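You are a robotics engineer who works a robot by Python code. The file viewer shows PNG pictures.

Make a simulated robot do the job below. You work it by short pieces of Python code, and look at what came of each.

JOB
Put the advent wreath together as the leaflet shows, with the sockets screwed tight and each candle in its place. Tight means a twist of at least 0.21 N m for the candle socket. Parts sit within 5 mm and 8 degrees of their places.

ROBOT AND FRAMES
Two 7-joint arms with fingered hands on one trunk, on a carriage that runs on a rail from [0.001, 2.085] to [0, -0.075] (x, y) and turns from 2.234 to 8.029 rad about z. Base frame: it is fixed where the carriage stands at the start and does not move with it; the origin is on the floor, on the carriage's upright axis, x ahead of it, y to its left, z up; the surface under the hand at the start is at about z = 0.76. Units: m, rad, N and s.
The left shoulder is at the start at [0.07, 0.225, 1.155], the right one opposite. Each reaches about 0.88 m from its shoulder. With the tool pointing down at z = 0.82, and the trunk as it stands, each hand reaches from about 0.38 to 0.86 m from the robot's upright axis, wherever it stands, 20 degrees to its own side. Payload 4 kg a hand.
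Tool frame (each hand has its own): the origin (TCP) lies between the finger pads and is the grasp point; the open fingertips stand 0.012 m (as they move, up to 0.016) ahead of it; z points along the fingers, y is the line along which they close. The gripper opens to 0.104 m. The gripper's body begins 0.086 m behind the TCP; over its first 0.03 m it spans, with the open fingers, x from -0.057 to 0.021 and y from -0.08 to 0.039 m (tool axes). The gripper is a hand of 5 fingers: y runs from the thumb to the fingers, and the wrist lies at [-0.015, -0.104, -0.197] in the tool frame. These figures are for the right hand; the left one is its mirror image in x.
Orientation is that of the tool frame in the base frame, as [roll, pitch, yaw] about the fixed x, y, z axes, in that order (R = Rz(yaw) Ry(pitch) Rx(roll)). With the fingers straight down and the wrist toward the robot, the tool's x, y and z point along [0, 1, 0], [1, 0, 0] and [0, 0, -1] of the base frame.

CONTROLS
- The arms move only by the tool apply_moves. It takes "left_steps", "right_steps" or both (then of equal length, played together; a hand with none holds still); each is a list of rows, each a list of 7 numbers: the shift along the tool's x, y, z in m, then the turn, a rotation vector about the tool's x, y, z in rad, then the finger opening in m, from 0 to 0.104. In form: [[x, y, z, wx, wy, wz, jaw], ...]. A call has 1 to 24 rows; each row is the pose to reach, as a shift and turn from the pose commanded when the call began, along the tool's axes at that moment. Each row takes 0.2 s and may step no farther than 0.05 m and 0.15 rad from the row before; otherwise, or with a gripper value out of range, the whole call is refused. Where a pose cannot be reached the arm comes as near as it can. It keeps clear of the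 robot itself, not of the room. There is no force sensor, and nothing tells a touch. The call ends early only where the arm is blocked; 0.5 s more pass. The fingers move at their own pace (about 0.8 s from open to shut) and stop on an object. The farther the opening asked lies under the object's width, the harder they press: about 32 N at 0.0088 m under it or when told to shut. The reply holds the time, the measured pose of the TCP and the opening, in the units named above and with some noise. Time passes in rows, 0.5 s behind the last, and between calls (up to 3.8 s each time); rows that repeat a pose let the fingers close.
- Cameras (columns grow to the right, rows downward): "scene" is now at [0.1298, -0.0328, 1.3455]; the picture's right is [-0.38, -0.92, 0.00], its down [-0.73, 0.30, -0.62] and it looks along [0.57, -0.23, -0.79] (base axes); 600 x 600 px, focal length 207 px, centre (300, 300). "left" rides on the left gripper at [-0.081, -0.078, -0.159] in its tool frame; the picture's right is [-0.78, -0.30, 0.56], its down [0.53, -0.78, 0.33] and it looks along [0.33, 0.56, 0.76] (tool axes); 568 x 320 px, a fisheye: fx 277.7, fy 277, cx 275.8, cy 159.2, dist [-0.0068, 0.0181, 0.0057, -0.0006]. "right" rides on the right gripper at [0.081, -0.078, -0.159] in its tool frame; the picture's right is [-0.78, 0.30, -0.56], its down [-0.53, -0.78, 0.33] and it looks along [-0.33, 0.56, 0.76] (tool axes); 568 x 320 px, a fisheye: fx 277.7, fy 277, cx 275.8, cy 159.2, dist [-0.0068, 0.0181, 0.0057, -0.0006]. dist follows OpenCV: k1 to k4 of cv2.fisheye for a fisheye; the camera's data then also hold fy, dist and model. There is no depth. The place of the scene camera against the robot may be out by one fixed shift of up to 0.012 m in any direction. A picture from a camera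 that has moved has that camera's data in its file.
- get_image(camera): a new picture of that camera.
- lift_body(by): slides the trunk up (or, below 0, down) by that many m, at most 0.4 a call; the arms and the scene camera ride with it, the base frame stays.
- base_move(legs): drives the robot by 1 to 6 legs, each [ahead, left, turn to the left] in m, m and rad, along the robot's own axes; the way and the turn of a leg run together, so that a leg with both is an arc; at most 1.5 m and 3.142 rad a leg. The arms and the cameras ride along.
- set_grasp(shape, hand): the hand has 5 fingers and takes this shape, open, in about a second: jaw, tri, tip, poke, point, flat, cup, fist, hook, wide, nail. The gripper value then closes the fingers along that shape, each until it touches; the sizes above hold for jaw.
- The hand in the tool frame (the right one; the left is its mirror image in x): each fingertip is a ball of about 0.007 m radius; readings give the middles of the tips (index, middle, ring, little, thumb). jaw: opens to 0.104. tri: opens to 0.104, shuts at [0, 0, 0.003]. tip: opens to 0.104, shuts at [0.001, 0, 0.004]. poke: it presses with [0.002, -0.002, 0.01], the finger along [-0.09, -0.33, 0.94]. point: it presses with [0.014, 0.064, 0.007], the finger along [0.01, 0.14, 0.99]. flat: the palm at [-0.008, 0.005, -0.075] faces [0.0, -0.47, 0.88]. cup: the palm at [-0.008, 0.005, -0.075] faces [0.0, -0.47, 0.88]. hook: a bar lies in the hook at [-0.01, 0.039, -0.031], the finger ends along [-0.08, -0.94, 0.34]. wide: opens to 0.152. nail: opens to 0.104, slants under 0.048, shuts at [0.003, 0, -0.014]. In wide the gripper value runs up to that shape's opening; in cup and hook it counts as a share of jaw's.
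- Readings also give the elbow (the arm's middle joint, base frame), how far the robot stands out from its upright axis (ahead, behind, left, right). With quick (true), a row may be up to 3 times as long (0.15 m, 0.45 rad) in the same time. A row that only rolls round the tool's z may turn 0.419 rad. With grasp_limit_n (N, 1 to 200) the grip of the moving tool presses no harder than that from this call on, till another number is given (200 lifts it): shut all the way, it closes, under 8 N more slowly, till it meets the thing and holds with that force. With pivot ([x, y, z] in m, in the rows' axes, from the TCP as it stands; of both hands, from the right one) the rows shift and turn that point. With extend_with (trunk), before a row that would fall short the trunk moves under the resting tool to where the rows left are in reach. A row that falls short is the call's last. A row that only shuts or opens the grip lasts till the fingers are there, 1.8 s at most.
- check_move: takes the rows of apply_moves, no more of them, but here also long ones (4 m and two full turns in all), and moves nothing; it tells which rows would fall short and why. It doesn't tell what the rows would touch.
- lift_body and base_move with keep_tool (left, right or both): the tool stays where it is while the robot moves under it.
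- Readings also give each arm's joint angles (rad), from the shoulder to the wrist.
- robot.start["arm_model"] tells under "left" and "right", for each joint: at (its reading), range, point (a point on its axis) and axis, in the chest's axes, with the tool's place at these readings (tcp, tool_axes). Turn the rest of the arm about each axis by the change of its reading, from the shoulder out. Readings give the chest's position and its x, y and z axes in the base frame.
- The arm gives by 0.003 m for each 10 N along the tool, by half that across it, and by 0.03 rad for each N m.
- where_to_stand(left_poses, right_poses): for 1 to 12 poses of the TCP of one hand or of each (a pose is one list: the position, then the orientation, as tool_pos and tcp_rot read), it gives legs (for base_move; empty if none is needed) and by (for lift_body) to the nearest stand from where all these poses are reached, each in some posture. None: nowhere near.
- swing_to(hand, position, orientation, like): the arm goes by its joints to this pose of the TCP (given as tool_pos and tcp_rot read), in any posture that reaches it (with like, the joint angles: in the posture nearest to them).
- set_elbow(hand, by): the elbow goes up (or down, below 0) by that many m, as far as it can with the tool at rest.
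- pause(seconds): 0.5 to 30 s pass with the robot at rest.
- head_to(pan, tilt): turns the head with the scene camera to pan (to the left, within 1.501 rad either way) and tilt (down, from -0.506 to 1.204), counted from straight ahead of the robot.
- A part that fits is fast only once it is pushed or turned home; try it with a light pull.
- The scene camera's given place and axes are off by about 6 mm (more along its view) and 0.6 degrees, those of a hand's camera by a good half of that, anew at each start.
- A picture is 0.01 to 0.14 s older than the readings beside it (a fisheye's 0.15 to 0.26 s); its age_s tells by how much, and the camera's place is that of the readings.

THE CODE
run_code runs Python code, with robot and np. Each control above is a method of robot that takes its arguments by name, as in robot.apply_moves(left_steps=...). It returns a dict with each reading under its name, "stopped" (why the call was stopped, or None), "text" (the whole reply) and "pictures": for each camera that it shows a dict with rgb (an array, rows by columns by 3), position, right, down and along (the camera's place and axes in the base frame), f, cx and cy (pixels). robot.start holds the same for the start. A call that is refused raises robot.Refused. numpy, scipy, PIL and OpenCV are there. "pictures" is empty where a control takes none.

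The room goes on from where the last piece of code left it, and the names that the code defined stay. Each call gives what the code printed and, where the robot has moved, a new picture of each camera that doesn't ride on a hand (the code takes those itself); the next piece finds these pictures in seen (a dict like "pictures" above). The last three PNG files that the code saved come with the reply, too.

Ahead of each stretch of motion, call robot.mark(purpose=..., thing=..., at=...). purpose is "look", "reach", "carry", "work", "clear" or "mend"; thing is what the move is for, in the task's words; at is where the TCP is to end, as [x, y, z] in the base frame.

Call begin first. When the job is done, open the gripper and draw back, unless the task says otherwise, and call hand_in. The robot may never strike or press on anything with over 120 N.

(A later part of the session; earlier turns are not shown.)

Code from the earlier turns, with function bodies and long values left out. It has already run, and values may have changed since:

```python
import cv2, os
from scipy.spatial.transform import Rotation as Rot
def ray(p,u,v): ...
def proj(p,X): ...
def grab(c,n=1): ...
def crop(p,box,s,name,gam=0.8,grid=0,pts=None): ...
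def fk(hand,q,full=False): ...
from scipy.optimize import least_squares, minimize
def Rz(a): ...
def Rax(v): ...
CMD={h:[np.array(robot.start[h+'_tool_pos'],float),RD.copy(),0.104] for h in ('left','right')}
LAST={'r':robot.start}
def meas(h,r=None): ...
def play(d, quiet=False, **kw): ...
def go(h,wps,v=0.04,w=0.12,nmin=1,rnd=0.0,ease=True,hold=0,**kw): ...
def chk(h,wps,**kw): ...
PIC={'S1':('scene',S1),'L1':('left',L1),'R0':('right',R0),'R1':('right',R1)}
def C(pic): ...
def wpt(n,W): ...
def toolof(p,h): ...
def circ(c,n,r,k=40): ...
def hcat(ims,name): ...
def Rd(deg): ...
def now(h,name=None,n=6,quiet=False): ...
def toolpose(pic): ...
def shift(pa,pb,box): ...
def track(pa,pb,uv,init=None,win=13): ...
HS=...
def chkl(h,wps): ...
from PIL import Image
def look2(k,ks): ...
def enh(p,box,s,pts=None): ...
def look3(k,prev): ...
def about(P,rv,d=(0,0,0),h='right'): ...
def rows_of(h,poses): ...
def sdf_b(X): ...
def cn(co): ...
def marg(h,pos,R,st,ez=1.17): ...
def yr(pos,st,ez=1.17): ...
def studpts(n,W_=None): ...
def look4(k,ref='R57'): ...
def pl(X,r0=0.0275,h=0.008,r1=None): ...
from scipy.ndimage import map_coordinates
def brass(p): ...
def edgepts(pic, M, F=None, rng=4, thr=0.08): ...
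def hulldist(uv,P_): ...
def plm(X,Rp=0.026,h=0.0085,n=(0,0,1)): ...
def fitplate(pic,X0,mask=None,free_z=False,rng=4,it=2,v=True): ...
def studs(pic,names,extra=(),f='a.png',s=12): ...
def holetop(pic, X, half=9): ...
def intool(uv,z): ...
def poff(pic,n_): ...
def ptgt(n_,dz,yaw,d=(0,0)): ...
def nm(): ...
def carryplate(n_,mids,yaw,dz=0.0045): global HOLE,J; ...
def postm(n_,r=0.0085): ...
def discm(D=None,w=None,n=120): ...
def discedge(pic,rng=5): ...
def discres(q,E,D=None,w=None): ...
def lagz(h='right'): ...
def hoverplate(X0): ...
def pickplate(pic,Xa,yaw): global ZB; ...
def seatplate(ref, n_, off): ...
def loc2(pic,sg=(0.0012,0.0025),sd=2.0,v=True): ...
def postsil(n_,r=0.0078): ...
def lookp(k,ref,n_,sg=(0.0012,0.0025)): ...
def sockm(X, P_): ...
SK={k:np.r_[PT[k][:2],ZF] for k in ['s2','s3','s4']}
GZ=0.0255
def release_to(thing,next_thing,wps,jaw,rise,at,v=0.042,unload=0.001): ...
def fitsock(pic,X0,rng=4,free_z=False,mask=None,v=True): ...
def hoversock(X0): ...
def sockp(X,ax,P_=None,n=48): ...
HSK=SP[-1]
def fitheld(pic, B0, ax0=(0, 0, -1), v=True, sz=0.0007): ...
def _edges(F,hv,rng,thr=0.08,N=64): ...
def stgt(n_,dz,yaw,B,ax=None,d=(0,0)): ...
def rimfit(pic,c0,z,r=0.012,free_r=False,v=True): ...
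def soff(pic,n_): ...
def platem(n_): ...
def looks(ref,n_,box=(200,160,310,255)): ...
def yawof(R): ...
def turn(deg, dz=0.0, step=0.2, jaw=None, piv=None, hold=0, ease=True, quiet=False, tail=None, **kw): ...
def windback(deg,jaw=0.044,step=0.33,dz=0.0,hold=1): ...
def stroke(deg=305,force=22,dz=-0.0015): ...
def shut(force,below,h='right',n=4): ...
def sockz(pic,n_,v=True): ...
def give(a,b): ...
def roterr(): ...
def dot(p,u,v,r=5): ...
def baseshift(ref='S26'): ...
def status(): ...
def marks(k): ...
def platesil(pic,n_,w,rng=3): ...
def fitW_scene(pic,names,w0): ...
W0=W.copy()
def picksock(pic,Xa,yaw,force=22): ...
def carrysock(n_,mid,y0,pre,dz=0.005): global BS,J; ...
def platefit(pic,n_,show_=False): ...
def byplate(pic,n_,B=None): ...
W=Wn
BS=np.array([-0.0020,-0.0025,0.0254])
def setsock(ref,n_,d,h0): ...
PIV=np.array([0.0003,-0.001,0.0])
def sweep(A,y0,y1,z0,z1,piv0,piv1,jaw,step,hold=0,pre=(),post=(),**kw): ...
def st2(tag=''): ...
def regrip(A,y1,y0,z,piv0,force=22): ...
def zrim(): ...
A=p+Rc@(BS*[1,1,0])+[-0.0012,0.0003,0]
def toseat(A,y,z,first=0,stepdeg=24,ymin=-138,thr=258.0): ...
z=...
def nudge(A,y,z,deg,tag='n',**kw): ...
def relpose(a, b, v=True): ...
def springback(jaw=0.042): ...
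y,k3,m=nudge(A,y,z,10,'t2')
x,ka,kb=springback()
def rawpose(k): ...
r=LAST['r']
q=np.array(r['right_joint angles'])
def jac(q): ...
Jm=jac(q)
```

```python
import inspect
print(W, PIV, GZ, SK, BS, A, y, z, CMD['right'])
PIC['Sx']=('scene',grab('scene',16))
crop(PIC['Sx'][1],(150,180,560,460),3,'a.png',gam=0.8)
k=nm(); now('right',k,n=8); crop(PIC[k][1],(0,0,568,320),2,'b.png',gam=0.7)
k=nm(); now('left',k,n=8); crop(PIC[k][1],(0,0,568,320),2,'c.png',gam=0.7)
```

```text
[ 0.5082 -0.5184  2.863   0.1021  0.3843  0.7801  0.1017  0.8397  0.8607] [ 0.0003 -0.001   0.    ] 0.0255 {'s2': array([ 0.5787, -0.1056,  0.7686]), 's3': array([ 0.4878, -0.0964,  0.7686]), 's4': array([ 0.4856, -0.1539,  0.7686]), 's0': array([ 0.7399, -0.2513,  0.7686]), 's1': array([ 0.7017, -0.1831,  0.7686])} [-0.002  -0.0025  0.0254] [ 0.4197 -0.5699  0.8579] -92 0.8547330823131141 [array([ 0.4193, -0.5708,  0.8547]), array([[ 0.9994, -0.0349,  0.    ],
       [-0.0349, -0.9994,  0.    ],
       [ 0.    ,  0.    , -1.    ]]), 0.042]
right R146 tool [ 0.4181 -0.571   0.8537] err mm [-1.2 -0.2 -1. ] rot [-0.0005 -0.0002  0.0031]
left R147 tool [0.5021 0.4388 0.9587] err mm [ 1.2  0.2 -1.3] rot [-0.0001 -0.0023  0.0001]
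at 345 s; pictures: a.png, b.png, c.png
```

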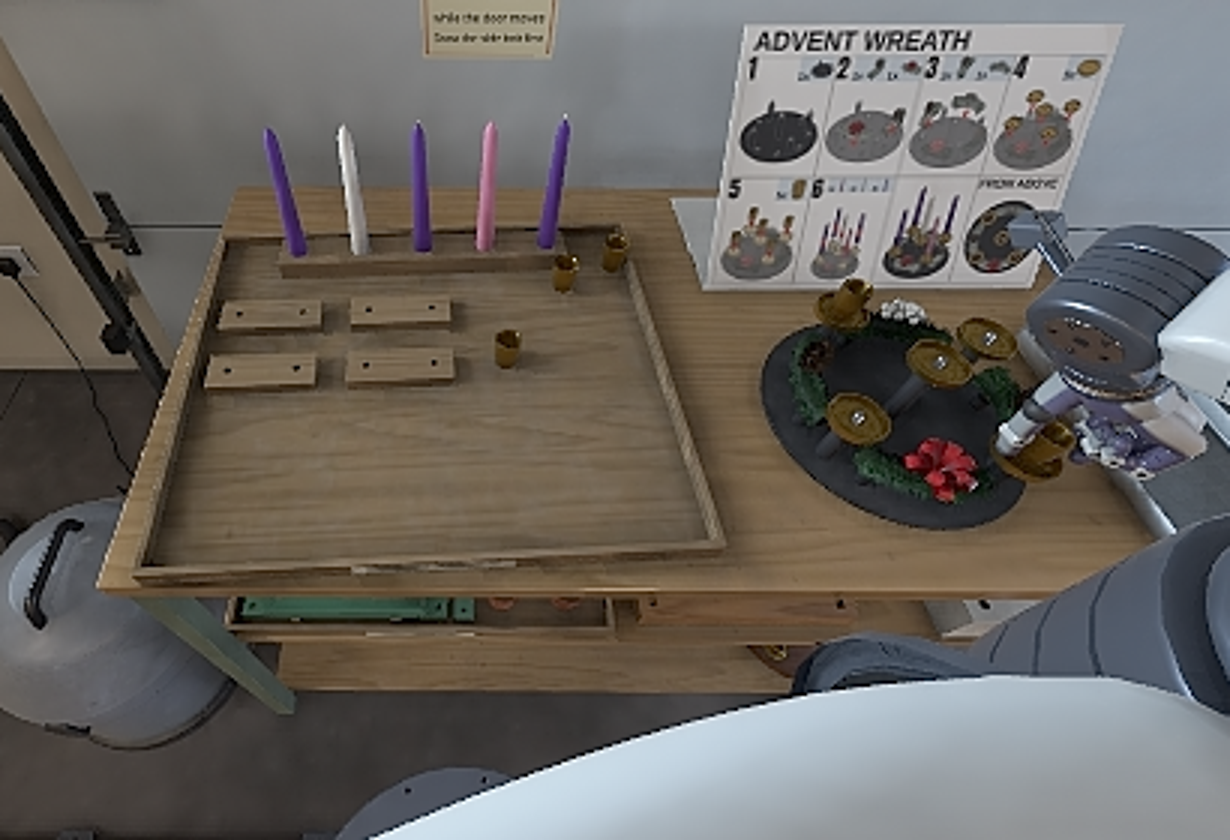

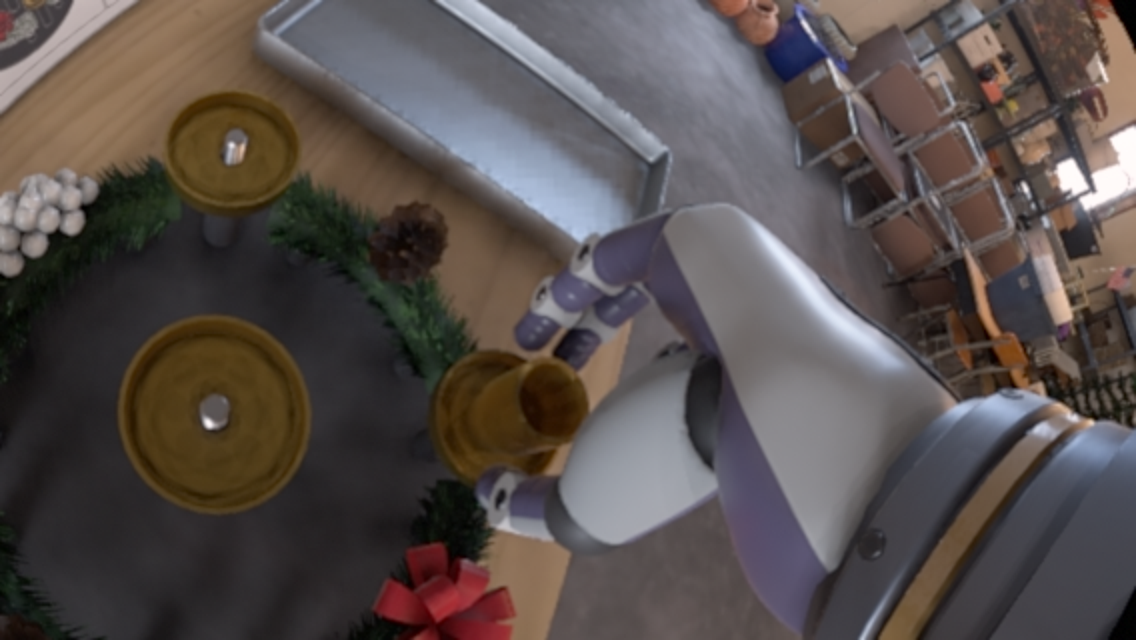

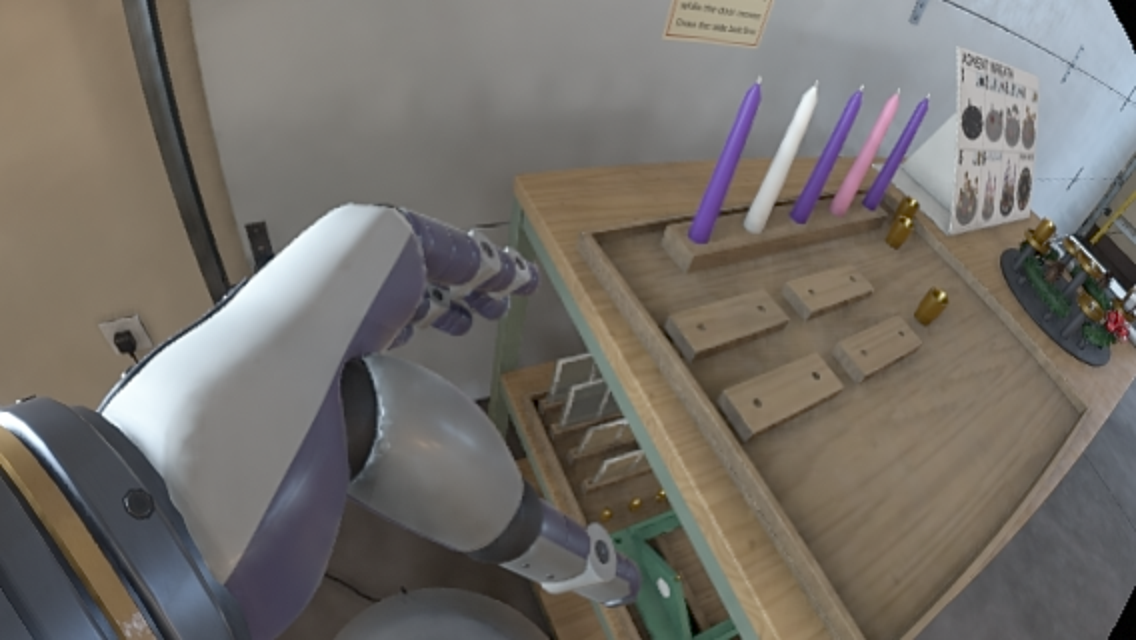

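```python
print('W0',W0)
a0,a1=W0[2],W[2]; Rr=Rz(a1-a0)[:2,:2] if abs(np.linalg.det(Rz(0.1))-1)<1e-6 and abs(Rz(0.1)[1,0]-np.sin(0.1))<1e-6 else None
print('icr',np.linalg.solve(np.eye(2)-Rr,W[:2]-Rr@W0[:2]),{n_:wpt(n_,W).round(4).tolist() for n_ in ['p0','p1','p2','p3']})
for i in range(95,147):
    k='R%d'%i
    if k not in PIC or PIC[k][0]!='right': continue
    p=PIC[k][1]
    if 'cmd' not in p: continue
    t,R=toolpose(k); c=p['cmd']; e=c[1].T@(t-c[0])*1000; rv=c[1].T@Rot.from_matrix(R@c[1].T).as_rotvec()*1000; tp=np.array(p['tips'])*1000
    print(k,t.round(3),'yaw',round(yawof(c[1])),'e',e.round(1),'rv',rv.round(1),'idx',tp[0].round(1),'mid',tp[1].round(1),'th',tp[4].round(1))
print(HS.round(3))
```

```text
4] {'p0': [0.5972, -0.469, 0.8397], 'p1': [0.4589, -0.4295, 0.8397], 'p2': [0.4193, -0.5678, 0.8397], 'p3': [0.5576, -0.6073, 0.8397]}
R95 [ 0.53 -0.27  0.9 ] yaw 85 e [ 0.3  0.2 -0.5] rv [-6.2 -3.7 -4.3] idx [ 9.  15.5  4.5] mid [-8.3 16.3  3.9] th [  1.2 -19.6   2.2]
R96 [ 0.591 -0.464  0.87 ] yaw 160 e [-0.6  0.5  1.3] rv [-4.9 -1.5  1.6] idx [ 9.  15.5  4.5] mid [-8.8 16.4  4.5] th [  1.  -18.9   2.5]
R97 [ 0.591 -0.465  0.86 ] yaw 160 e [-0.5  0.8  1.9] rv [-4.4 -2.1  3. ] idx [ 9.  15.5  4.5] mid [-8.8 16.4  4.5] th [  1.  -18.9   2.5]
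R98 [ 0.591 -0.465  0.858] yaw 160 e [-0.5  1.1 -0.3] rv [-5.  -0.3  4.1] idx [ 8.6 15.   4.5] mid [-9.3 16.2  3.5] th [  1.  -18.9   2.5]
R99 [ 0.593 -0.465  0.86 ] yaw 5 e [ 1.1  1.1 -2.3] rv [-0.9  5.6 -0.4] idx [ 9.3 14.9  3.2] mid [-7.4 15.7  2.9] th [  1.  -18.9   2.5]
R100 [ 0.594 -0.469  0.859] yaw -145 e [ 3.9 -0.2 -2.6] rv [6.1 3.3 2. ] idx [ 9.3 14.9  3.2] mid [-8.8 15.   2.8] th [  1.  -18.9   2.5]
R101 [ 0.591 -0.464  0.856] yaw 160 e [-1.2  0.7  2.1] rv [-1.5 -2.6 -1.5] idx [ 8.8 28.7  3.6] mid [-9.7 28.8  4. ] th [  0.1 -30.3   3. ]
R102 [ 0.592 -0.467  0.857] yaw -145 e [ 1.8 -0.1 -0.3] rv [-5.2  8.2  6.7] idx [ 8.1 13.9  4. ] mid [-9.2 16.   1.8] th [ -1.7 -19.9   3. ]
R103 [ 0.592 -0.463  0.854] yaw 160 e [-2.1  0.7  2.1] rv [-4.1 -2.8  0.4] idx [ 7.8 29.2  4.5] mid [-9.4 28.7  4.6] th [  0.1 -30.1   3.8]
R104 [ 0.592 -0.465  0.857] yaw 160 e [-0.1  0.  -0.1] rv [-4.8 -0.3 -1.5] idx [ 7.7 16.9  3.7] mid [-8.9 14.8  3. ] th [ -0.3 -19.7   2.1]
R105 [ 0.593 -0.466  0.856] yaw 70 e [-1.   0.1  0. ] rv [ 1.8  1.3 -1.4] idx [ 9.4 15.9  4.4] mid [-8.9 14.8  3. ] th [ -0.6 -18.5   2.1]
R106 [ 0.592 -0.466  0.856] yaw -40 e [ 0.3 -0.5  0.2] rv [1.9 1.6 1.3] idx [ 7.9 16.7  3.8] mid [-9.  15.1  3.4] th [  0.3 -19.4   2.2]
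R107 [ 0.593 -0.468  0.856] yaw -135 e [ 2.5 -0.3 -0.6] rv [-0.3  2.4 -2. ] idx [ 7.9 16.7  3.8] mid [-9.  15.1  3.4] th [  0.3 -19.4   2.2]
R108 [ 0.592 -0.464  0.853] yaw 160 e [-1.   0.3  2.3] rv [-1.4 -2.5 -0.2] idx [ 8.7 29.1  3.4] mid [-9.1 28.4  4.6] th [  0.7 -29.6   2.8]
R109 [ 0.592 -0.466  0.854] yaw 160 e [ 0.1 -0.7  1.1] rv [0.4 0.3 0.4] idx [ 9.4 16.4  3.3] mid [-9.7 16.2  2.7] th [ -0.1 -18.8   3.6]
R110 [ 0.593 -0.467  0.854] yaw 10 e [-0.7  0.1  0.6] rv [-0.6 -0.3 -1.4] idx [ 9.1 17.1  4. ] mid [-9.7 16.2  2.7] th [  0.9 -19.3   3. ]
R111 [ 0.587 -0.462  0.854] yaw -135 e [-5.3  0.1  0.4] rv [-5.5 -3.6 -4.4] idx [10.2 16.2  3.6] mid [-8.7 12.6  2. ] th [ -7.5 -16.1   1. ]
R112 [ 0.59  -0.467  0.854] yaw -65 e [-1.1 -0.4  0.3] rv [-0.8 -3.2 -7.6] idx [ 9.6 29.2  3.7] mid [-9.1 28.6  3.8] th [  0.2 -30.1   3.5]
R113 [ 0.591 -0.466  0.855] yaw -65 e [-0.4 -1.  -0.1] rv [ 0.1 -2.6 -2.8] idx [ 9.3 17.9  3.9] mid [-9.5 14.5  2.7] th [  1.7 -19.3   2.5]
R114 [ 0.592 -0.465  0.854] yaw -87 e [ 0.8 -1.8  0.7] rv [ 0.5  3.9 -6. ] idx [10.4 16.1  4.1] mid [-15.   12.4   2.6] th [ -6.7 -17.4   2.5]
R115 [ 0.586 -0.465  0.853] yaw -120 e [-4.9  1.5  1.3] rv [-3.2 -6.3 -3.3] idx [ 6.9 15.5  3.2] mid [-9.3  7.7  0.5] th [ -6.9 -14.2   1.1]
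R116 [ 0.487 -0.096  0.834] yaw 15 e [ 0.3 -0.7  0.2] rv [-1.9  2.3  1.5] idx [ 9.3 30.1  4. ] mid [-8.3 29.9  3.6] th [ -0.2 -30.7   2.7]
R117 [ 0.486 -0.094  0.794] yaw 15 e [ 0.8 -1.5  0. ] rv [-2.2  3.6 -3.8] idx [ 9.3 30.1  4. ] mid [-8.3 29.9  3.6] th [ -0.2 -30.7   2.7]
R118 [ 0.486 -0.094  0.794] yaw 15 e [ 0.8 -1.2 -0.2] rv [-3.   3.4 -3.7] idx [ 8.5 14.2  3.8] mid [-8.9 15.5  4.2] th [ -0.2 -21.5   2.6]
R119 [ 0.449 -0.3    0.91 ] yaw 85 e [ 0.9 -0.2 -0.3] rv [-2.5 -3.2  1.5] idx [ 8.5 14.2  3.8] mid [-8.9 15.5  4.2] th [  0.1 -19.8   2.8]
R120 [ 0.415 -0.57   0.869] yaw 160 e [0.7 0.9 0.6] rv [-0.8  1.5 -1.8] idx [ 8.9 12.3  3.9] mid [-8.9 15.5  4.2] th [  0.7 -19.7   3.5]
R121 [ 0.417 -0.571  0.862] yaw 160 e [0.2 1.1 0.5] rv [-1.6  2.1 -0.8] idx [ 8.9 12.3  3.9] mid [-8.9 15.5  4.2] th [  0.7 -19.7   3.5]
R122 [ 0.416 -0.571  0.86 ] yaw 160 e [ 0.   1.8 -1.7] rv [ 0.4  1.4 -0.1] idx [ 8.7 13.   3.1] mid [-8.9 15.5  4.2] th [  0.7 -19.7   3.5]
R123 [ 0.421 -0.573  0.86 ] yaw -138 e [ 1.  -1.2 -2.7] rv [ 0.3  8.  -2.2] idx [ 8.5 10.9  2.3] mid [-9.3 16.6  2.9] th [ -1.1 -19.5   2.5]
R124 [ 0.418 -0.568  0.858] yaw 160 e [-0.8  0.7  0.3] rv [ 2.1  1.7 -3.6] idx [ 8.9 28.4  3.9] mid [-8.6 27.7  3.8] th [  0.  -29.2   2.8]
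R125 [ 0.418 -0.569  0.858] yaw 160 e [-0.3  0.9  0.4] rv [3.  3.3 2.2] idx [ 9.1 14.4  3.9] mid [-8.4 16.1  4. ] th [ -1.5 -20.1   2.7]
R126 [ 0.419 -0.57   0.857] yaw -138 e [0.1 0.1 0.4] rv [-3.4 -1.3  0.8] idx [ 9.1 14.4  3.9] mid [-8.8 14.5  3.7] th [ -0.2 -19.7   3.1]
R127 [ 0.418 -0.569  0.857] yaw 160 e [0.2 0.4 0.4] rv [-1.8 -1.7 -4. ] idx [ 9.3 28.2  4.2] mid [-9.3 27.7  4.1] th [ -0.6 -29.    2. ]
R128 [ 0.419 -0.569  0.857] yaw 160 e [0.4 0.2 0.5] rv [-0.1 -0.4 -2.4] idx [ 8.5 14.5  4.6] mid [-10.   16.7   4.4] th [ -0.6 -20.5   3. ]
R129 [ 0.419 -0.569  0.856] yaw -138 e [-0.5 -0.7 -0.2] rv [-5.2 -0.4  0.2] idx [10.5 13.8  4.5] mid [-8.2 16.7  4.2] th [ -0.6 -20.5   3. ]
R130 [ 0.419 -0.569  0.856] yaw 160 e [-0.5 -0.1 -0.1] rv [ 1.2 -5.4 -1.4] idx [ 8.8 27.9  3.5] mid [-7.9 29.2  4.5] th [ -0.2 -29.5   2.8]
R131 [ 0.418 -0.569  0.856] yaw 160 e [0.1 0.6 0.1] rv [ 1.8 -4.9 -1.1] idx [ 8.8 15.7  4.3] mid [-7.5 17.   4.4] th [ -0.3 -19.7   3.2]
R132 [ 0.42  -0.568  0.855] yaw 50 e [ 1.4  0.3 -0.1] rv [ 1.8  4.9 -0.2] idx [ 8.8 15.7  4.3] mid [-7.5 17.   4.4] th [  1.  -18.9   3. ]
R133 [ 0.42  -0.568  0.855] yaw 26 e [ 1.8 -0.3  0.4] rv [1.4 2.8 5.4] idx [ 8.8 15.7  4.3] mid [-7.5 17.   4.4] th [  1.  -18.9   3. ]
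R134 [ 0.42  -0.569  0.855] yaw 2 e [ 1.6 -1.   0.2] rv [0.4 9.8 5.7] idx [ 8.8 15.7  4.3] mid [-8.1 17.1  3. ] th [  1.  -18.9   3. ]
R135 [ 0.42  -0.568  0.855] yaw -22 e [ 1.8 -1.   0.4] rv [4.1 2.1 5. ] idx [ 8.8 15.7  4.3] mid [-8.1 17.1  3. ] th [  1.  -18.9   3. ]
R136 [ 0.42  -0.568  0.855] yaw -46 e [ 1.6 -2.3  0.1] rv [-0.5  4.4 -1.8] idx [ 8.8 15.7  4.3] mid [-8.1 17.1  3. ] th [  1.  -18.9   3. ]
R137 [ 0.42  -0.568  0.855] yaw -70 e [ 0.9 -2.3 -0.3] rv [ 0.   1.2 -1.1] idx [10.5 13.9  4. ] mid [-8.1 17.1  4.3] th [ -3.2 -18.5   3.1]
R138 [ 0.423 -0.57   0.855] yaw -94 e [ 3.4 -1.3 -0.1] rv [ 2.3  6.1 -5.2] idx [10.2 12.2  3.7] mid [-8.3 17.1  4.2] th [ -5.7 -19.3   2.5]
R139 [ 0.422 -0.569  0.855] yaw -112 e [ 2.1 -2.6 -0.2] rv [ -1.    9.9 -15.4] idx [10.2 12.2  3.7] mid [-8.3 17.1  4.2] th [ -6.8 -18.7   2.7]
R140 [ 0.419 -0.571  0.855] yaw -62 e [-1.  -0.  -0.3] rv [-1.4 -3.  -4.2] idx [ 8.8 28.6  3.9] mid [-9.4 28.4  3.5] th [  0.2 -30.1   2.7]
R141 [ 0.419 -0.571  0.855] yaw -62 e [-0.5 -0.3 -0.4] rv [-0.1 -1.2 -3.1] idx [ 7.9 15.9  4.2] mid [-9.5 14.4  3.3] th [ -1.  -20.    2.9]
R142 [ 0.42  -0.571  0.855] yaw -82 e [ 0.1  0.1 -0.3] rv [-0.   0.2 -5.4] idx [10.5 12.8  4.7] mid [-5.8 15.   3.9] th [ -6.1 -20.4   2.2]
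R143 [ 0.411 -0.57   0.855] yaw -92 e [-8.7 -0.1  0.1] rv [ 0.9 -7.8 -3.3] idx [11.6 15.8  4.2] mid [-10.    0.5  -1.9] th [ -1.8 -17.6   2.1]
R144 [ 0.411 -0.57   0.855] yaw -92 e [-8.7 -0.1  0.1] rv [ 0.9 -7.8 -3.3] idx [11.6 15.8  4.2] mid [-10.    0.5  -1.9] th [ -1.8 -17.6   2.1]
R145 [ 0.418 -0.571  0.854] yaw -92 e [-1.2  0.2  1. ] rv [-0.5  0.2 -3.1] idx [ 8.5 29.2  4.5] mid [-9.2 28.5  4.2] th [  0.  -28.8   3. ]
R146 [ 0.418 -0.571  0.854] yaw -92 e [-1.2  0.2  1. ] rv [-0.5  0.2 -3.1] idx [ 8.5 29.2  4.5] mid [-9.2 28.5  4.2] th [  0.  -28.8   3. ]
[[ 0.09  -0.088 -0.168  0.03 ]
 [ 0.06  -0.085 -0.17   0.015]
 [ 0.03  -0.085 -0.17   0.015]
 [-0.015 -0.104 -0.197  0.05 ]
 [-0.015 -0.07  -0.155  0.04 ]
 [-0.015 -0.035 -0.115  0.04 ]
 [ 0.008  0.028 -0.075  0.014]
 [-0.012  0.028 -0.08   0.014]
 [-0.03   0.025 -0.08   0.014]
 [-0.046  0.02  -0.085  0.013]
 [-0.045 -0.02  -0.11   0.015]
 [ 0.    -0.04  -0.065  0.022]
 [ 0.008  0.046 -0.033  0.01 ]
 [-0.009  0.046 -0.033  0.01 ]
 [-0.025  0.018 -0.04   0.009]
 [-0.04   0.015 -0.05   0.009]
 [ 0.008  0.033  0.003  0.008]
 [-0.009  0.033  0.003  0.008]
 [ 0.    -0.033  0.003  0.009]
 [ 0.    -0.04  -0.02   0.012]]
at 345 s; pictures: none, as the robot has not moved
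```

```python
def Rt(yaw,al): return Rd(yaw)@Rax(np.array([0,np.radians(al),0]))
def tpose(A,yaw,al,z,jaw,px=None):
    a=np.radians(al); px=0.0035*np.sin(a)+0.0003*np.cos(a) if px is None else px
    return (np.r_[A[:2],z]-Rd(yaw)@np.array([px,-0.001,0]),Rt(yaw,al),jaw)
for Y in (-50,-30,-10,10):
    print(Y,end=' '); chkl('right',[tpose(A,Y,40,0.859,0.042),tpose(A,Y-20,40,0.859,0.042),tpose(A,Y-45,40,0.859,0.042)])
def unwrap(k,X,zs=np.arange(0.012,0.037,0.0005),th=np.radians(np.arange(0,360,2))):
    q=C(k); G=np.asarray(q['rgb'],float)[...,:2].mean(2); r=0.0117+(0.0144-0.0117)*zs/HSK
    P_=np.stack([X[0]+r[:,None]*np.cos(th),X[1]+r[:,None]*np.sin(th),X[2]+zs[:,None]+0*th],-1); uv=proj(q,P_.reshape(-1,3))
    I=map_coordinates(G,[uv[:,1],uv[:,0]],order=1).reshape(len(zs),-1); d=q['position']-X; vis=np.cos(th-np.arctan2(d[1],d[0]))>0.4
    return I,vis
def sockbase(k,zr=0.870):
    t,R=toolpose(k); a=R.T@(np.r_[A[:2],zr]-t); c,_=rimfit(k,a,a[2],v=False); X=t+R@np.r_[c,a[2]]; return X-[0,0,HSK]
rows=[]
for k in ['R140','R145','R146']:
    X=sockbase(k); I,vis=unwrap(k,X); print(k,X); L=np.log(I+5); L=L-cv2.GaussianBlur(L,(0,0),6); rows.append(np.where(vis,np.clip(128+L*900,0,255),0)[::-1])
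Image.fromarray(np.vstack(rows).astype(np.uint8)).resize((1080,900),Image.BICUBIC).save('a.png')
hcat([crop(PIC[x][1],(210,160,310,255),7,None,gam=0.55) for x in ('R140','R146')],'b.png')
```

```text
-50 every row is in reach
-30 every row is in reach
-10 every row is in reach
10 every row is in reach
R140 [ 0.419  -0.5686  0.8307]
R145 [ 0.4217 -0.5685  0.8307]
R146 [ 0.4217 -0.5685  0.8307]
at 345 s; pictures: scene, a.png, b.png
```

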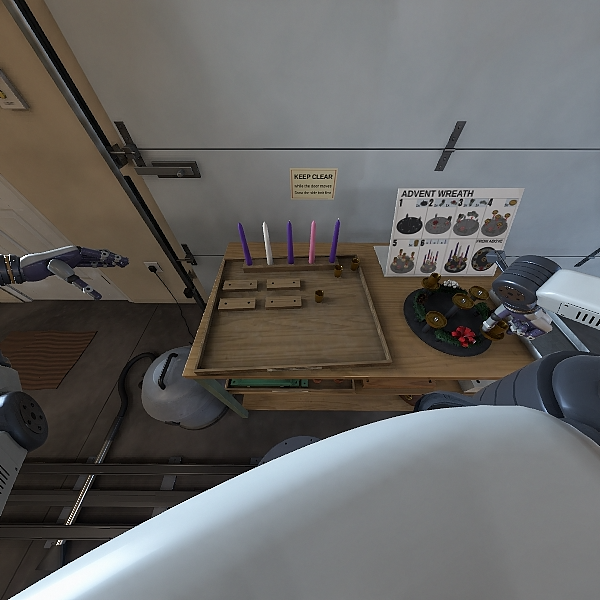

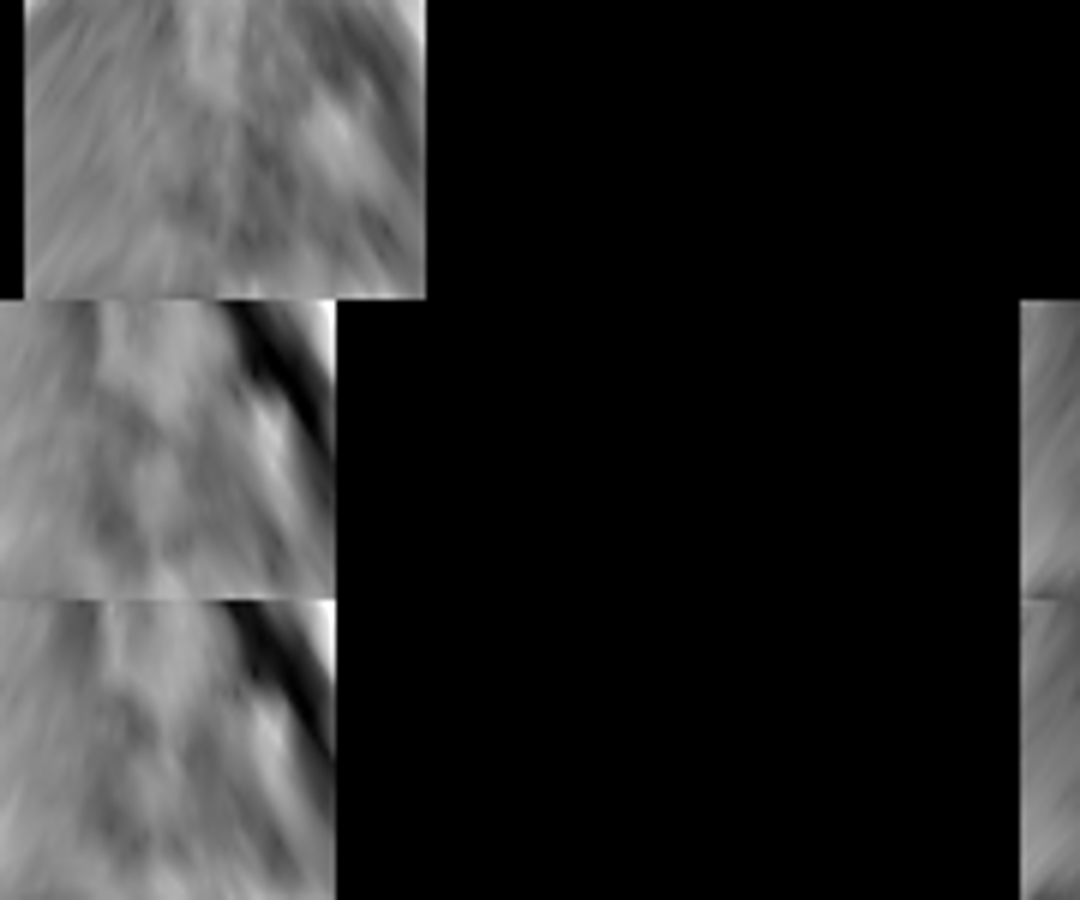

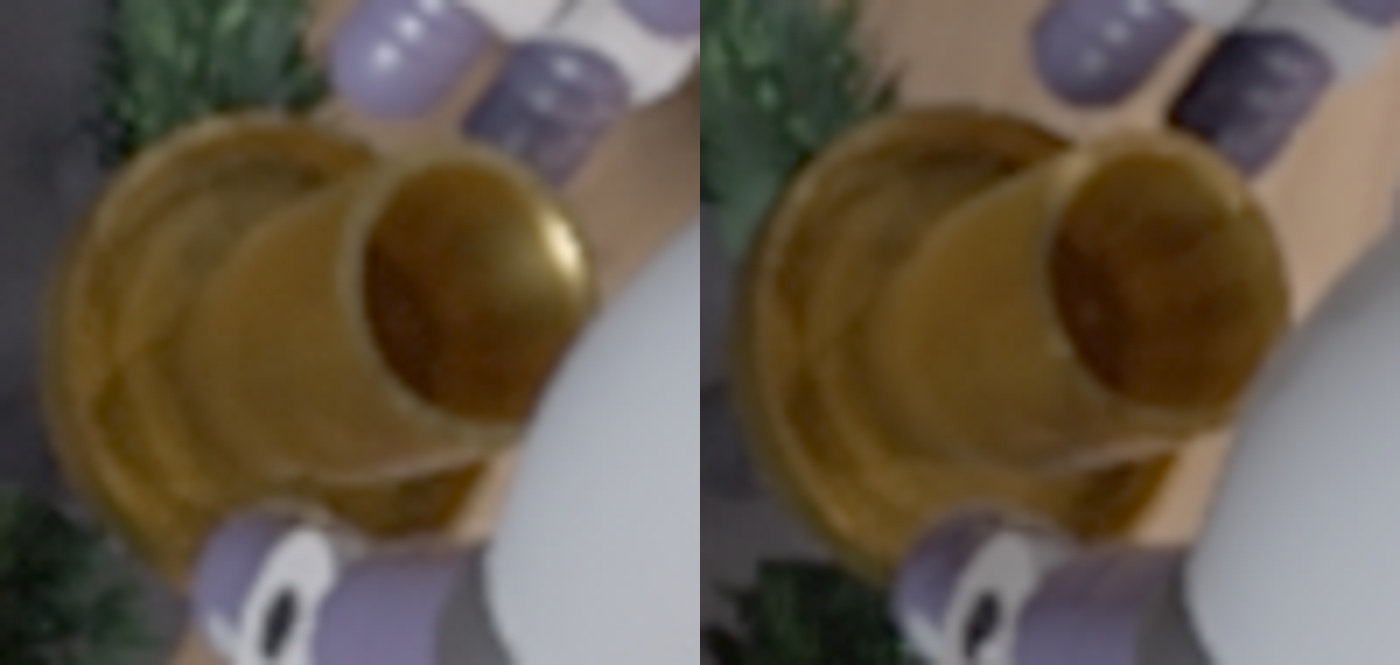

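```python
A=np.array([0.4219,-0.5692,0.858])
ZT=0.8585
wp=[tpose(A,-92+50*f,40*f,0.8547+(ZT-0.8547)*f,0.042) for f in (0.25,0.5,0.75,1)]
r=chk('right',wp,v=0.04,w=0.145)
if 'every row' in r['text']:
    robot.mark(purpose='work',thing='candle socket',at=list(map(float,wp[-1][0])))
    go('right',wp,v=0.04,w=0.145,hold=1)
    k=nm(); now('right',k,n=12); X=np.r_[A[:2],0.8307]
    crop(PIC[k][1],(180,120,340,280),6,'a.png',gam=0.6,grid=20,pts=proj(C(k),np.r_[circ(X+[0,0,HSK],[0,0,1],0.012,24),circ(X+[0,0,0.0057],[0,0,1],0.0256,24)]))
    crop(PIC[k][1],(0,0,568,320),2,'b.png',gam=0.7); print(LAST['r']['right_joints'] if 'right_joints' in LAST['r'] else [x for x in LAST['r'] if 'joint' in x])
```

```text
every row is in reach
right fingertips at the last pose, as now bent (base frame): [[0.449, -0.585, 0.861], [0.439, -0.594, 0.849], [0.38, -0.609, 0.885], [0.37, -0.617, 0.883], [0.401, -0.551, 0.856]]
right t 347.6 pos [ 0.4214 -0.5716  0.8583] err mm [ 0.4  0.1 -0.2] rot err [ 0.003  0.001 -0.   ] gap 0.0433 q [1.292, 2.412, -2.087, 1.939, 0.611, 0.11, 1.792] stopped None
right R148 tool [ 0.4212 -0.5716  0.8584] err mm [ 0.2  0.1 -0.1] rot [0.0033 0.0009 0.0004]
['left_joint angles', 'right_joint angles', "right joints allow a turn about the tool's z of"]
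at 348 s; pictures: scene, a.png, b.png
```

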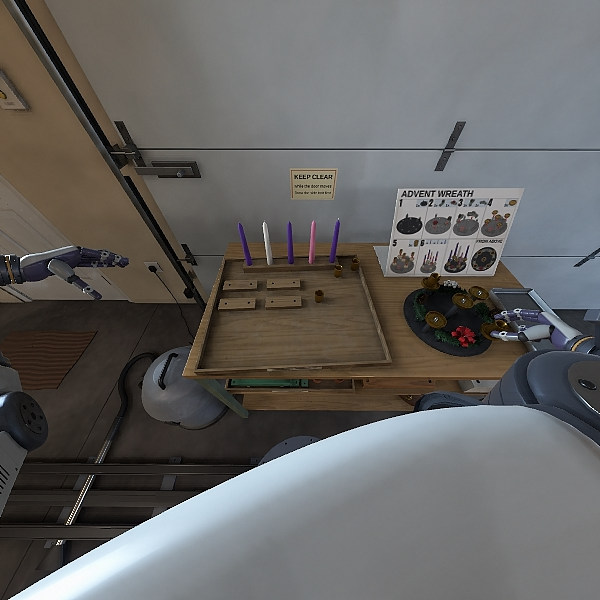

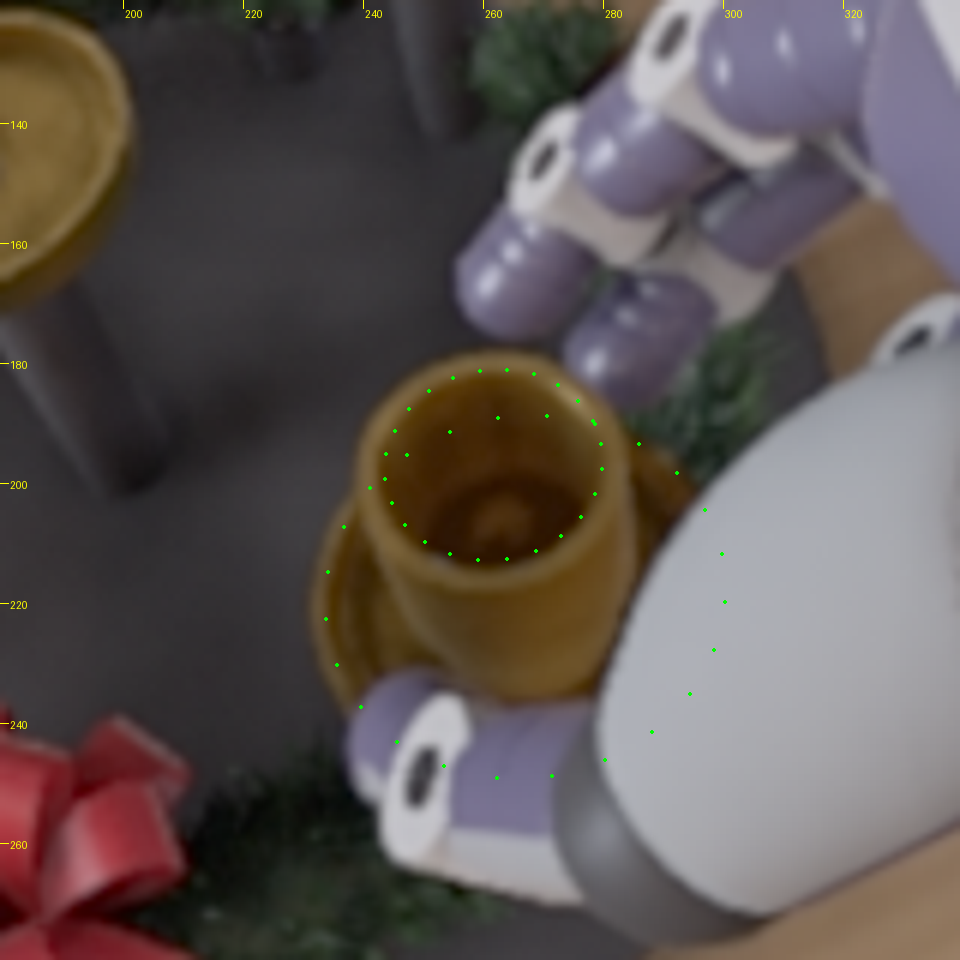

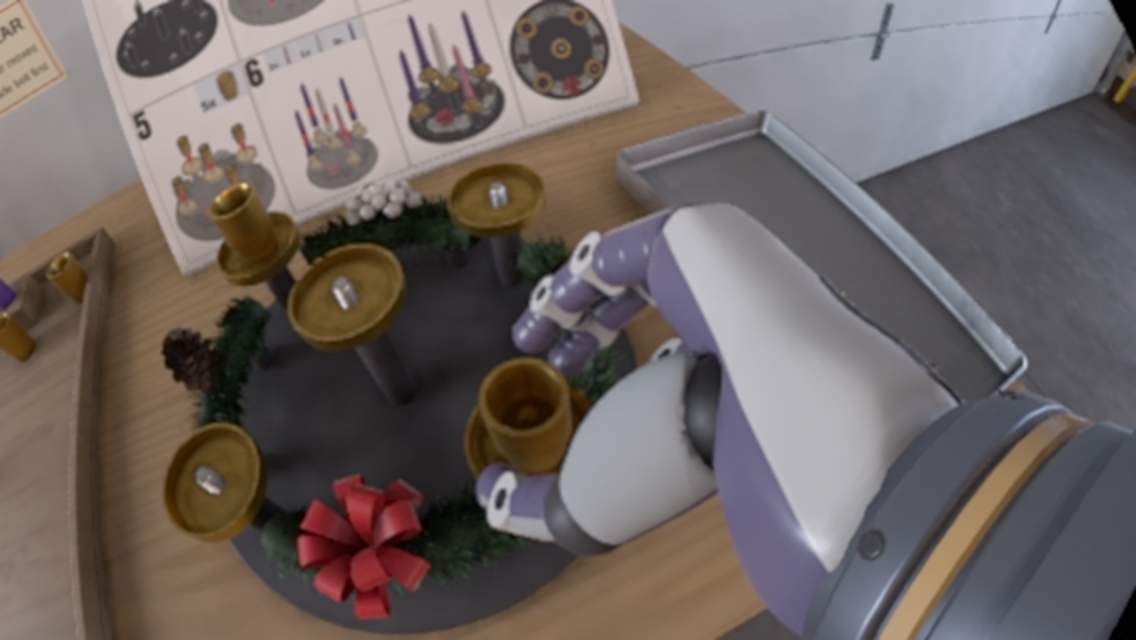

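```python
PIC['SW3']=('scene',grab('scene',16)); KO=k
def tstat(tag,n=12):
    k=nm(); now('right',k,n=n,quiet=True); t,R=toolpose(k); c=CMD['right']; e=(t-c[0])*1000; rv=Rot.from_matrix(R@c[1].T).as_rotvec()*1000; tp=np.array(LAST['r']['right_fingertips'])*1000
    print(tag,k,'t',LAST['r']['time_s'],'e',e.round(1),'rv(base)',rv.round(1),'idx',tp[0].round(1),'mid',tp[1].round(1),'th',tp[4].round(1),'gap',LAST['r']['right_finger_gap'],LAST['r']['stopped']); return k
def tturn(A,y0,y1,al=40,z=None,hold=1,n=None):
    z=ZT if z is None else z; n=n or int(np.ceil(abs(y1-y0)/7.0))
    ps=[tpose(A,y0+(y1-y0)*(i+1)/n,al,z,0.0) for i in range(n)]
    return play({'right':ps+[ps[-1]]*hold},quiet=True)
r=chkl('right',[tpose(A,yy,40,ZT,0.042) for yy in (-54,-66,-78,-88)])
p,Rc,_=CMD['right']; play({'right':[(p,Rc,0.0)]*3},grasp_limit_n=30,quiet=True); k0=tstat('shut')
tturn(A,-42,-54); k1=tstat('12'); baseshift('SW3')
hcat([crop(PIC[x][1],(220,130,320,270),5,None,gam=0.6,grid=10) for x in (k0,k1)],'a.png')
```

```text
every row is in reach
shut R149 t 349.9 e [ 0.9 -1.  -1.1] rv(base) [ 2.2  0.4 -2.1] idx [ 8.8 13.8  3.7] mid [-7.8 16.   4.4] th [ -0.2 -22.5   3.2] gap 0.0174 None
12 R150 t 351.0 e [-0.1  0.1 -0.6] rv(base) [0.3 5.5 5.3] idx [10.7 12.9  4.5] mid [-16.1  13.4   3.5] th [ -2.6 -20.5   2.5] gap 0.0179 None
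base shift px {'p1': [0.03, 0.01, 0.96], 'p2': [-2.1, -2.89, 0.7], 'bow': [0.08, 0.03, 0.94], 'coneR': [-0.15, 3.58, 0.61], 'coneL': [0.05, 0.04, 0.89], 'edgeL': [0.02, 0.06, 0.98]} fixed [array([0.02, 0.01, 0.99]), array([0.04, 0.  , 0.97])]
at 351 s; pictures: scene, a.png
```

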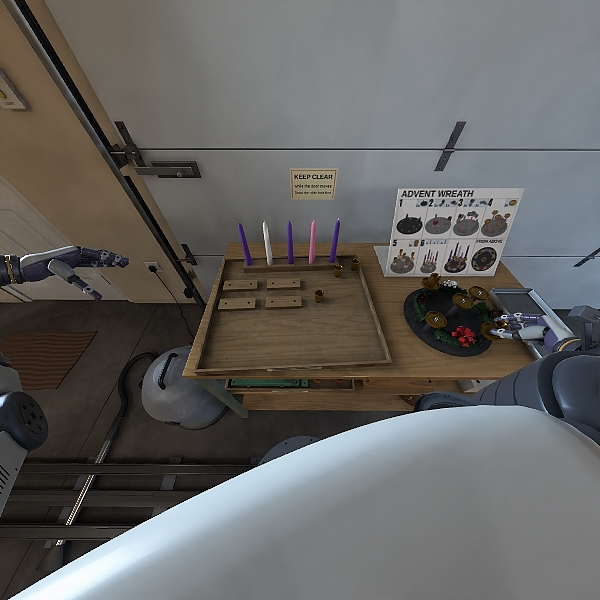

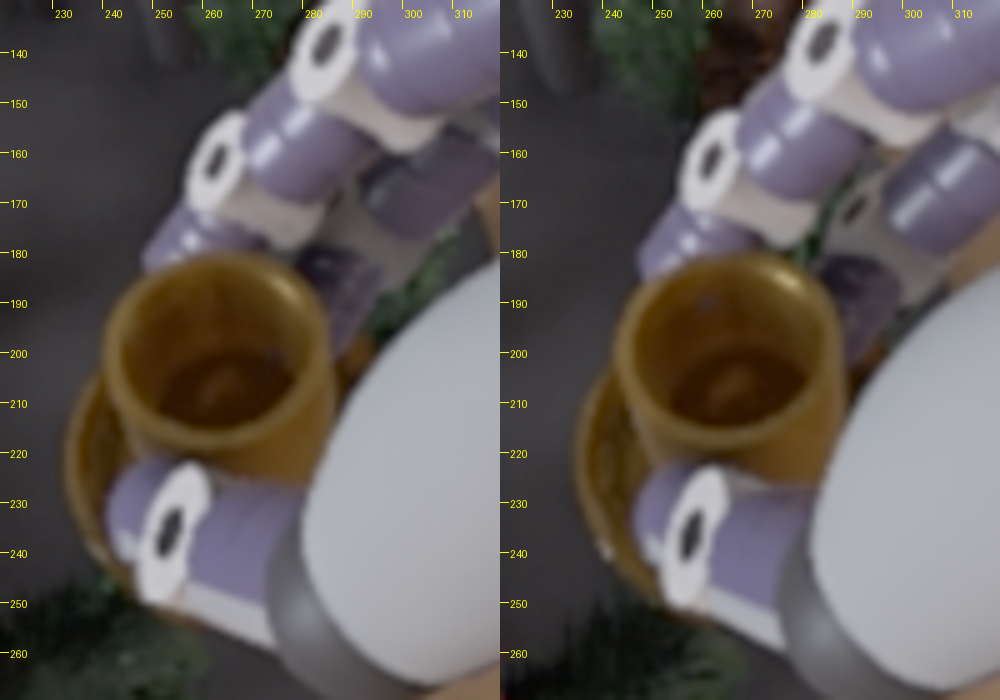

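```python
k1b=tstat('12 settled')
tturn(A,-54,-64); k2=tstat('22'); baseshift('SW3')
hcat([crop(PIC[x][1],(220,130,320,270),5,None,gam=0.6,grid=10) for x in (k1b,k2)],'a.png')
```

```text
12 settled R151 t 351.0 e [-0.1  0.1 -0.6] rv(base) [0.3 5.5 5.3] idx [10.7 12.9  4.5] mid [-16.1  13.4   3.5] th [ -2.6 -20.5   2.5] gap 0.0179 None
22 R152 t 352.1 e [-2.3 -2.4 -3.9] rv(base) [ 5.8 13.9  1.1] idx [16.3 12.9  2.9] mid [-3.5 15.3  3.8] th [ -0.2 -20.    1.9] gap 0.0151 None
base shift px {'p1': [0.12, -0.82, 0.79], 'p2': [-3.17, -3.69, 0.49], 'bow': [0.32, -0.75, 0.73], 'coneR': [1.91, 3.72, 0.47], 'coneL': [0.23, -0.64, 0.42], 'edgeL': [0.06, -0.6, 0.9]} fixed [array([-0.35, -0.47,  0.71]), array([ 0.08, -0.46,  0.77])]
at 352 s; pictures: scene, a.png
```

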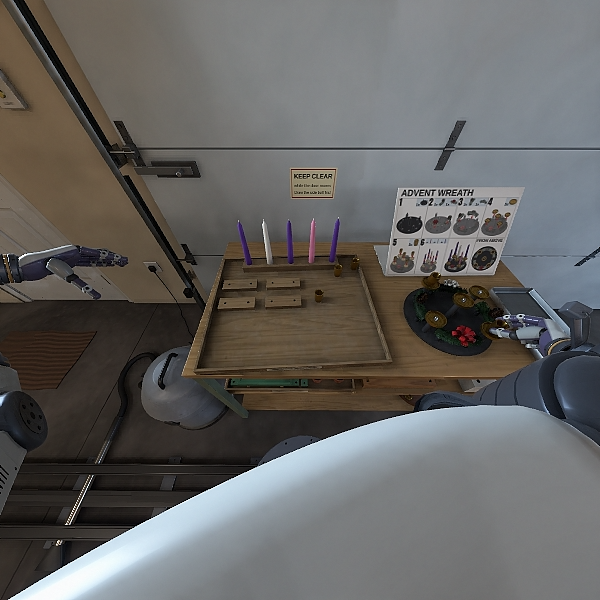

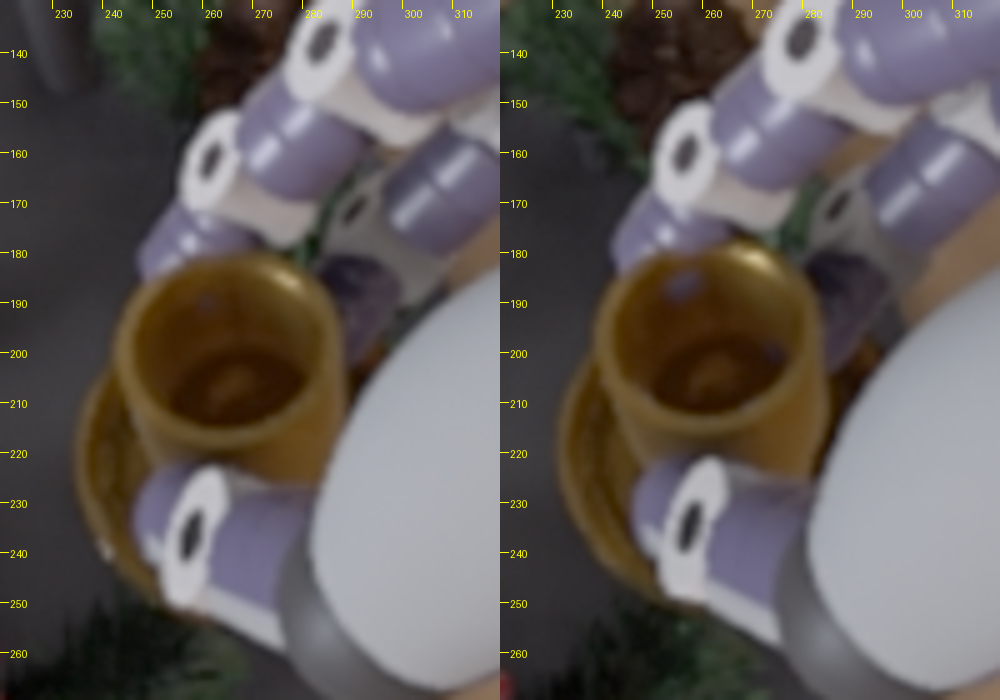

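```python
print(LAST['r']['text'][-1800:])
for nme in ('SW3','Sx'): q=PIC[nme][1]; print(q['position'],q['along'],q['right'])
print([ (j['range']) for j in robot.start['arm_model']['right']['joints']] if 'joints' in robot.start['arm_model']['right'] else robot.start['arm_model']['right'].keys())
crop(PIC['Sx'][1],(380,240,600,440),5,'a.png',gam=0.7)
```

```text
time_s: 352.1
left_tool_pos: [0.5006, 0.4372, 0.9597]
left_tcp_rot: [3.051, 0.796, 1.443]
left_finger_gap: 0.1038
left_shape: jaw
left_fingertips: [[-0.0064, 0.0579, 0.0035], [0.0106, 0.0592, 0.0044], [0.0279, 0.0601, 0.0001], [0.0436, 0.0569, -0.0189], [-0.0002, -0.0596, 0.002]]
left_joint angles: [0.897, 0.463, 0.014, 1.009, 1.311, -1.66, -0.197]
left_elbow: [0.1583, 0.4098, 0.9794]
right_tool_pos: [0.4182, -0.5729, 0.8549]
right_tcp_rot: [-3.128, -0.688, 0.446]
right_finger_gap: 0.0151
right_shape: tri
right_fingertips: [[0.0163, 0.0129, 0.0029], [-0.0035, 0.0153, 0.0038], [-0.0247, -0.005, -0.0647], [-0.0365, -0.0053, -0.0712], [-0.0002, -0.02, 0.0019]]
right_joint angles: [1.532, 2.552, -2.119, 2.15, 0.264, -0.422, 2.199]
right_elbow: [-0.033, -0.5341, 1.1527]
right joints allow a turn about the tool's z of: [2.967, -0.175]
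trunk travel left (down, up): [-0.653, 0.287]
robot x, y, heading: [0.0006, -0.0578, 0.374]
stands out: [0.988, 0.28, 2.245, 0.688]
chest position: [0.0007, -0.0606, 1.1543]
chest axes: [[0.9297, 0.3683, 0.0005], [-0.3683, 0.9297, 0.0006], [-0.0003, -0.0008, 1.0]]
head pan, tilt: [-0.391, 0.906]
[ 0.1332 -0.0433  1.3474] [ 0.6166 -0.0081 -0.7872] [-0.0131 -0.9999  0.    ]
[ 0.1329 -0.0443  1.3447] [ 0.6168 -0.0077 -0.7871] [-0.0135 -0.9999 -0.0008]
dict_keys(['at', 'range', 'point', 'axis', 'slides', 'tcp', 'tool_axes'])
at 352 s; pictures: a.png
```

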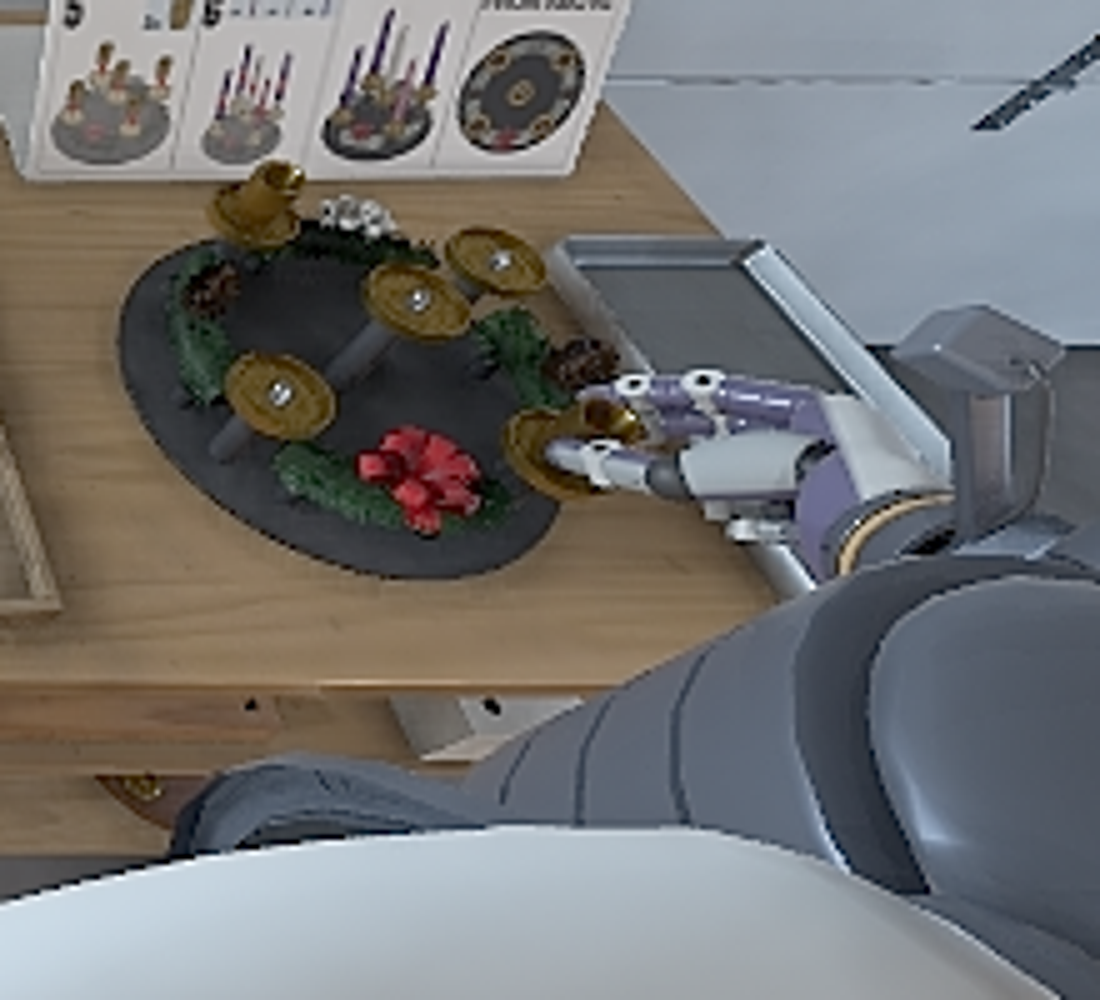

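```python
kL=tstat('loaded',n=16); qL=np.array(LAST['r']['right_joint angles']); cL=LAST['r']['chest position']
p,Rc,_=CMD['right']; robot.mark(purpose='clear',thing='candle socket',at=list(map(float,p)))
play({'right':[(p,Rc,0.046)]*2},quiet=True); kU=tstat('open',n=16); qU=np.array(LAST['r']['right_joint angles'])
print('dq',((qU-qL)*1000).round(0),cL,LAST['r']['chest position']); x=relpose(kL,kU); print('rot base',(Rc@x[3:]*1000).round(1),'shift base',(Rc@x[:3]*1000).round(1))
baseshift('SW3')
hcat([crop(PIC[x][1],(225,165,300,240),8,None,gam=0.55) for x in (KO,kU)],'a.png')
```

```text
loaded R153 t 352.1 e [-2.3 -2.4 -3.9] rv(base) [ 5.8 13.9  1.1] idx [16.3 12.9  2.9] mid [-3.5 15.3  3.8] th [ -0.2 -20.    1.9] gap 0.0151 None
open R154 t 353.8 e [-0.9 -0.9 -0.1] rv(base) [ 1.  -1.9  1.9] idx [ 8.3 30.4  4.5] mid [-8.1 29.6  4.1] th [ -0.2 -31.    2.7] gap 0.046 None
dq [16.  8.  0.  5. -9.  0. -3.] [0.0007, -0.0606, 1.1543] [0.0007, -0.0603, 1.1553]
R153 -> R154 n 236 tool shift mm [ 1.06  0.82 -0.15] rot mrad [-5.8  6.1  0.4] sd [0.  0.  0.  0.1 0.  0. ]
rot base [-1.1 -7.3 -4.1] shift base [ 1.  -0.4  0.8]
base shift px {'p1': [0.13, -0.18, 0.67], 'p2': [-6.26, -3.18, 0.54], 'bow': [0.62, -0.4, 0.67], 'coneR': [6.99, 2.73, 0.37], 'coneL': [0.09, 0.77, 0.45], 'edgeL': [0.12, -0.21, 0.85]} fixed [array([-0.17, -0.43,  0.74]), array([ 0.26, -0.3 ,  0.8 ])]
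at 354 s; pictures: scene, a.png
```

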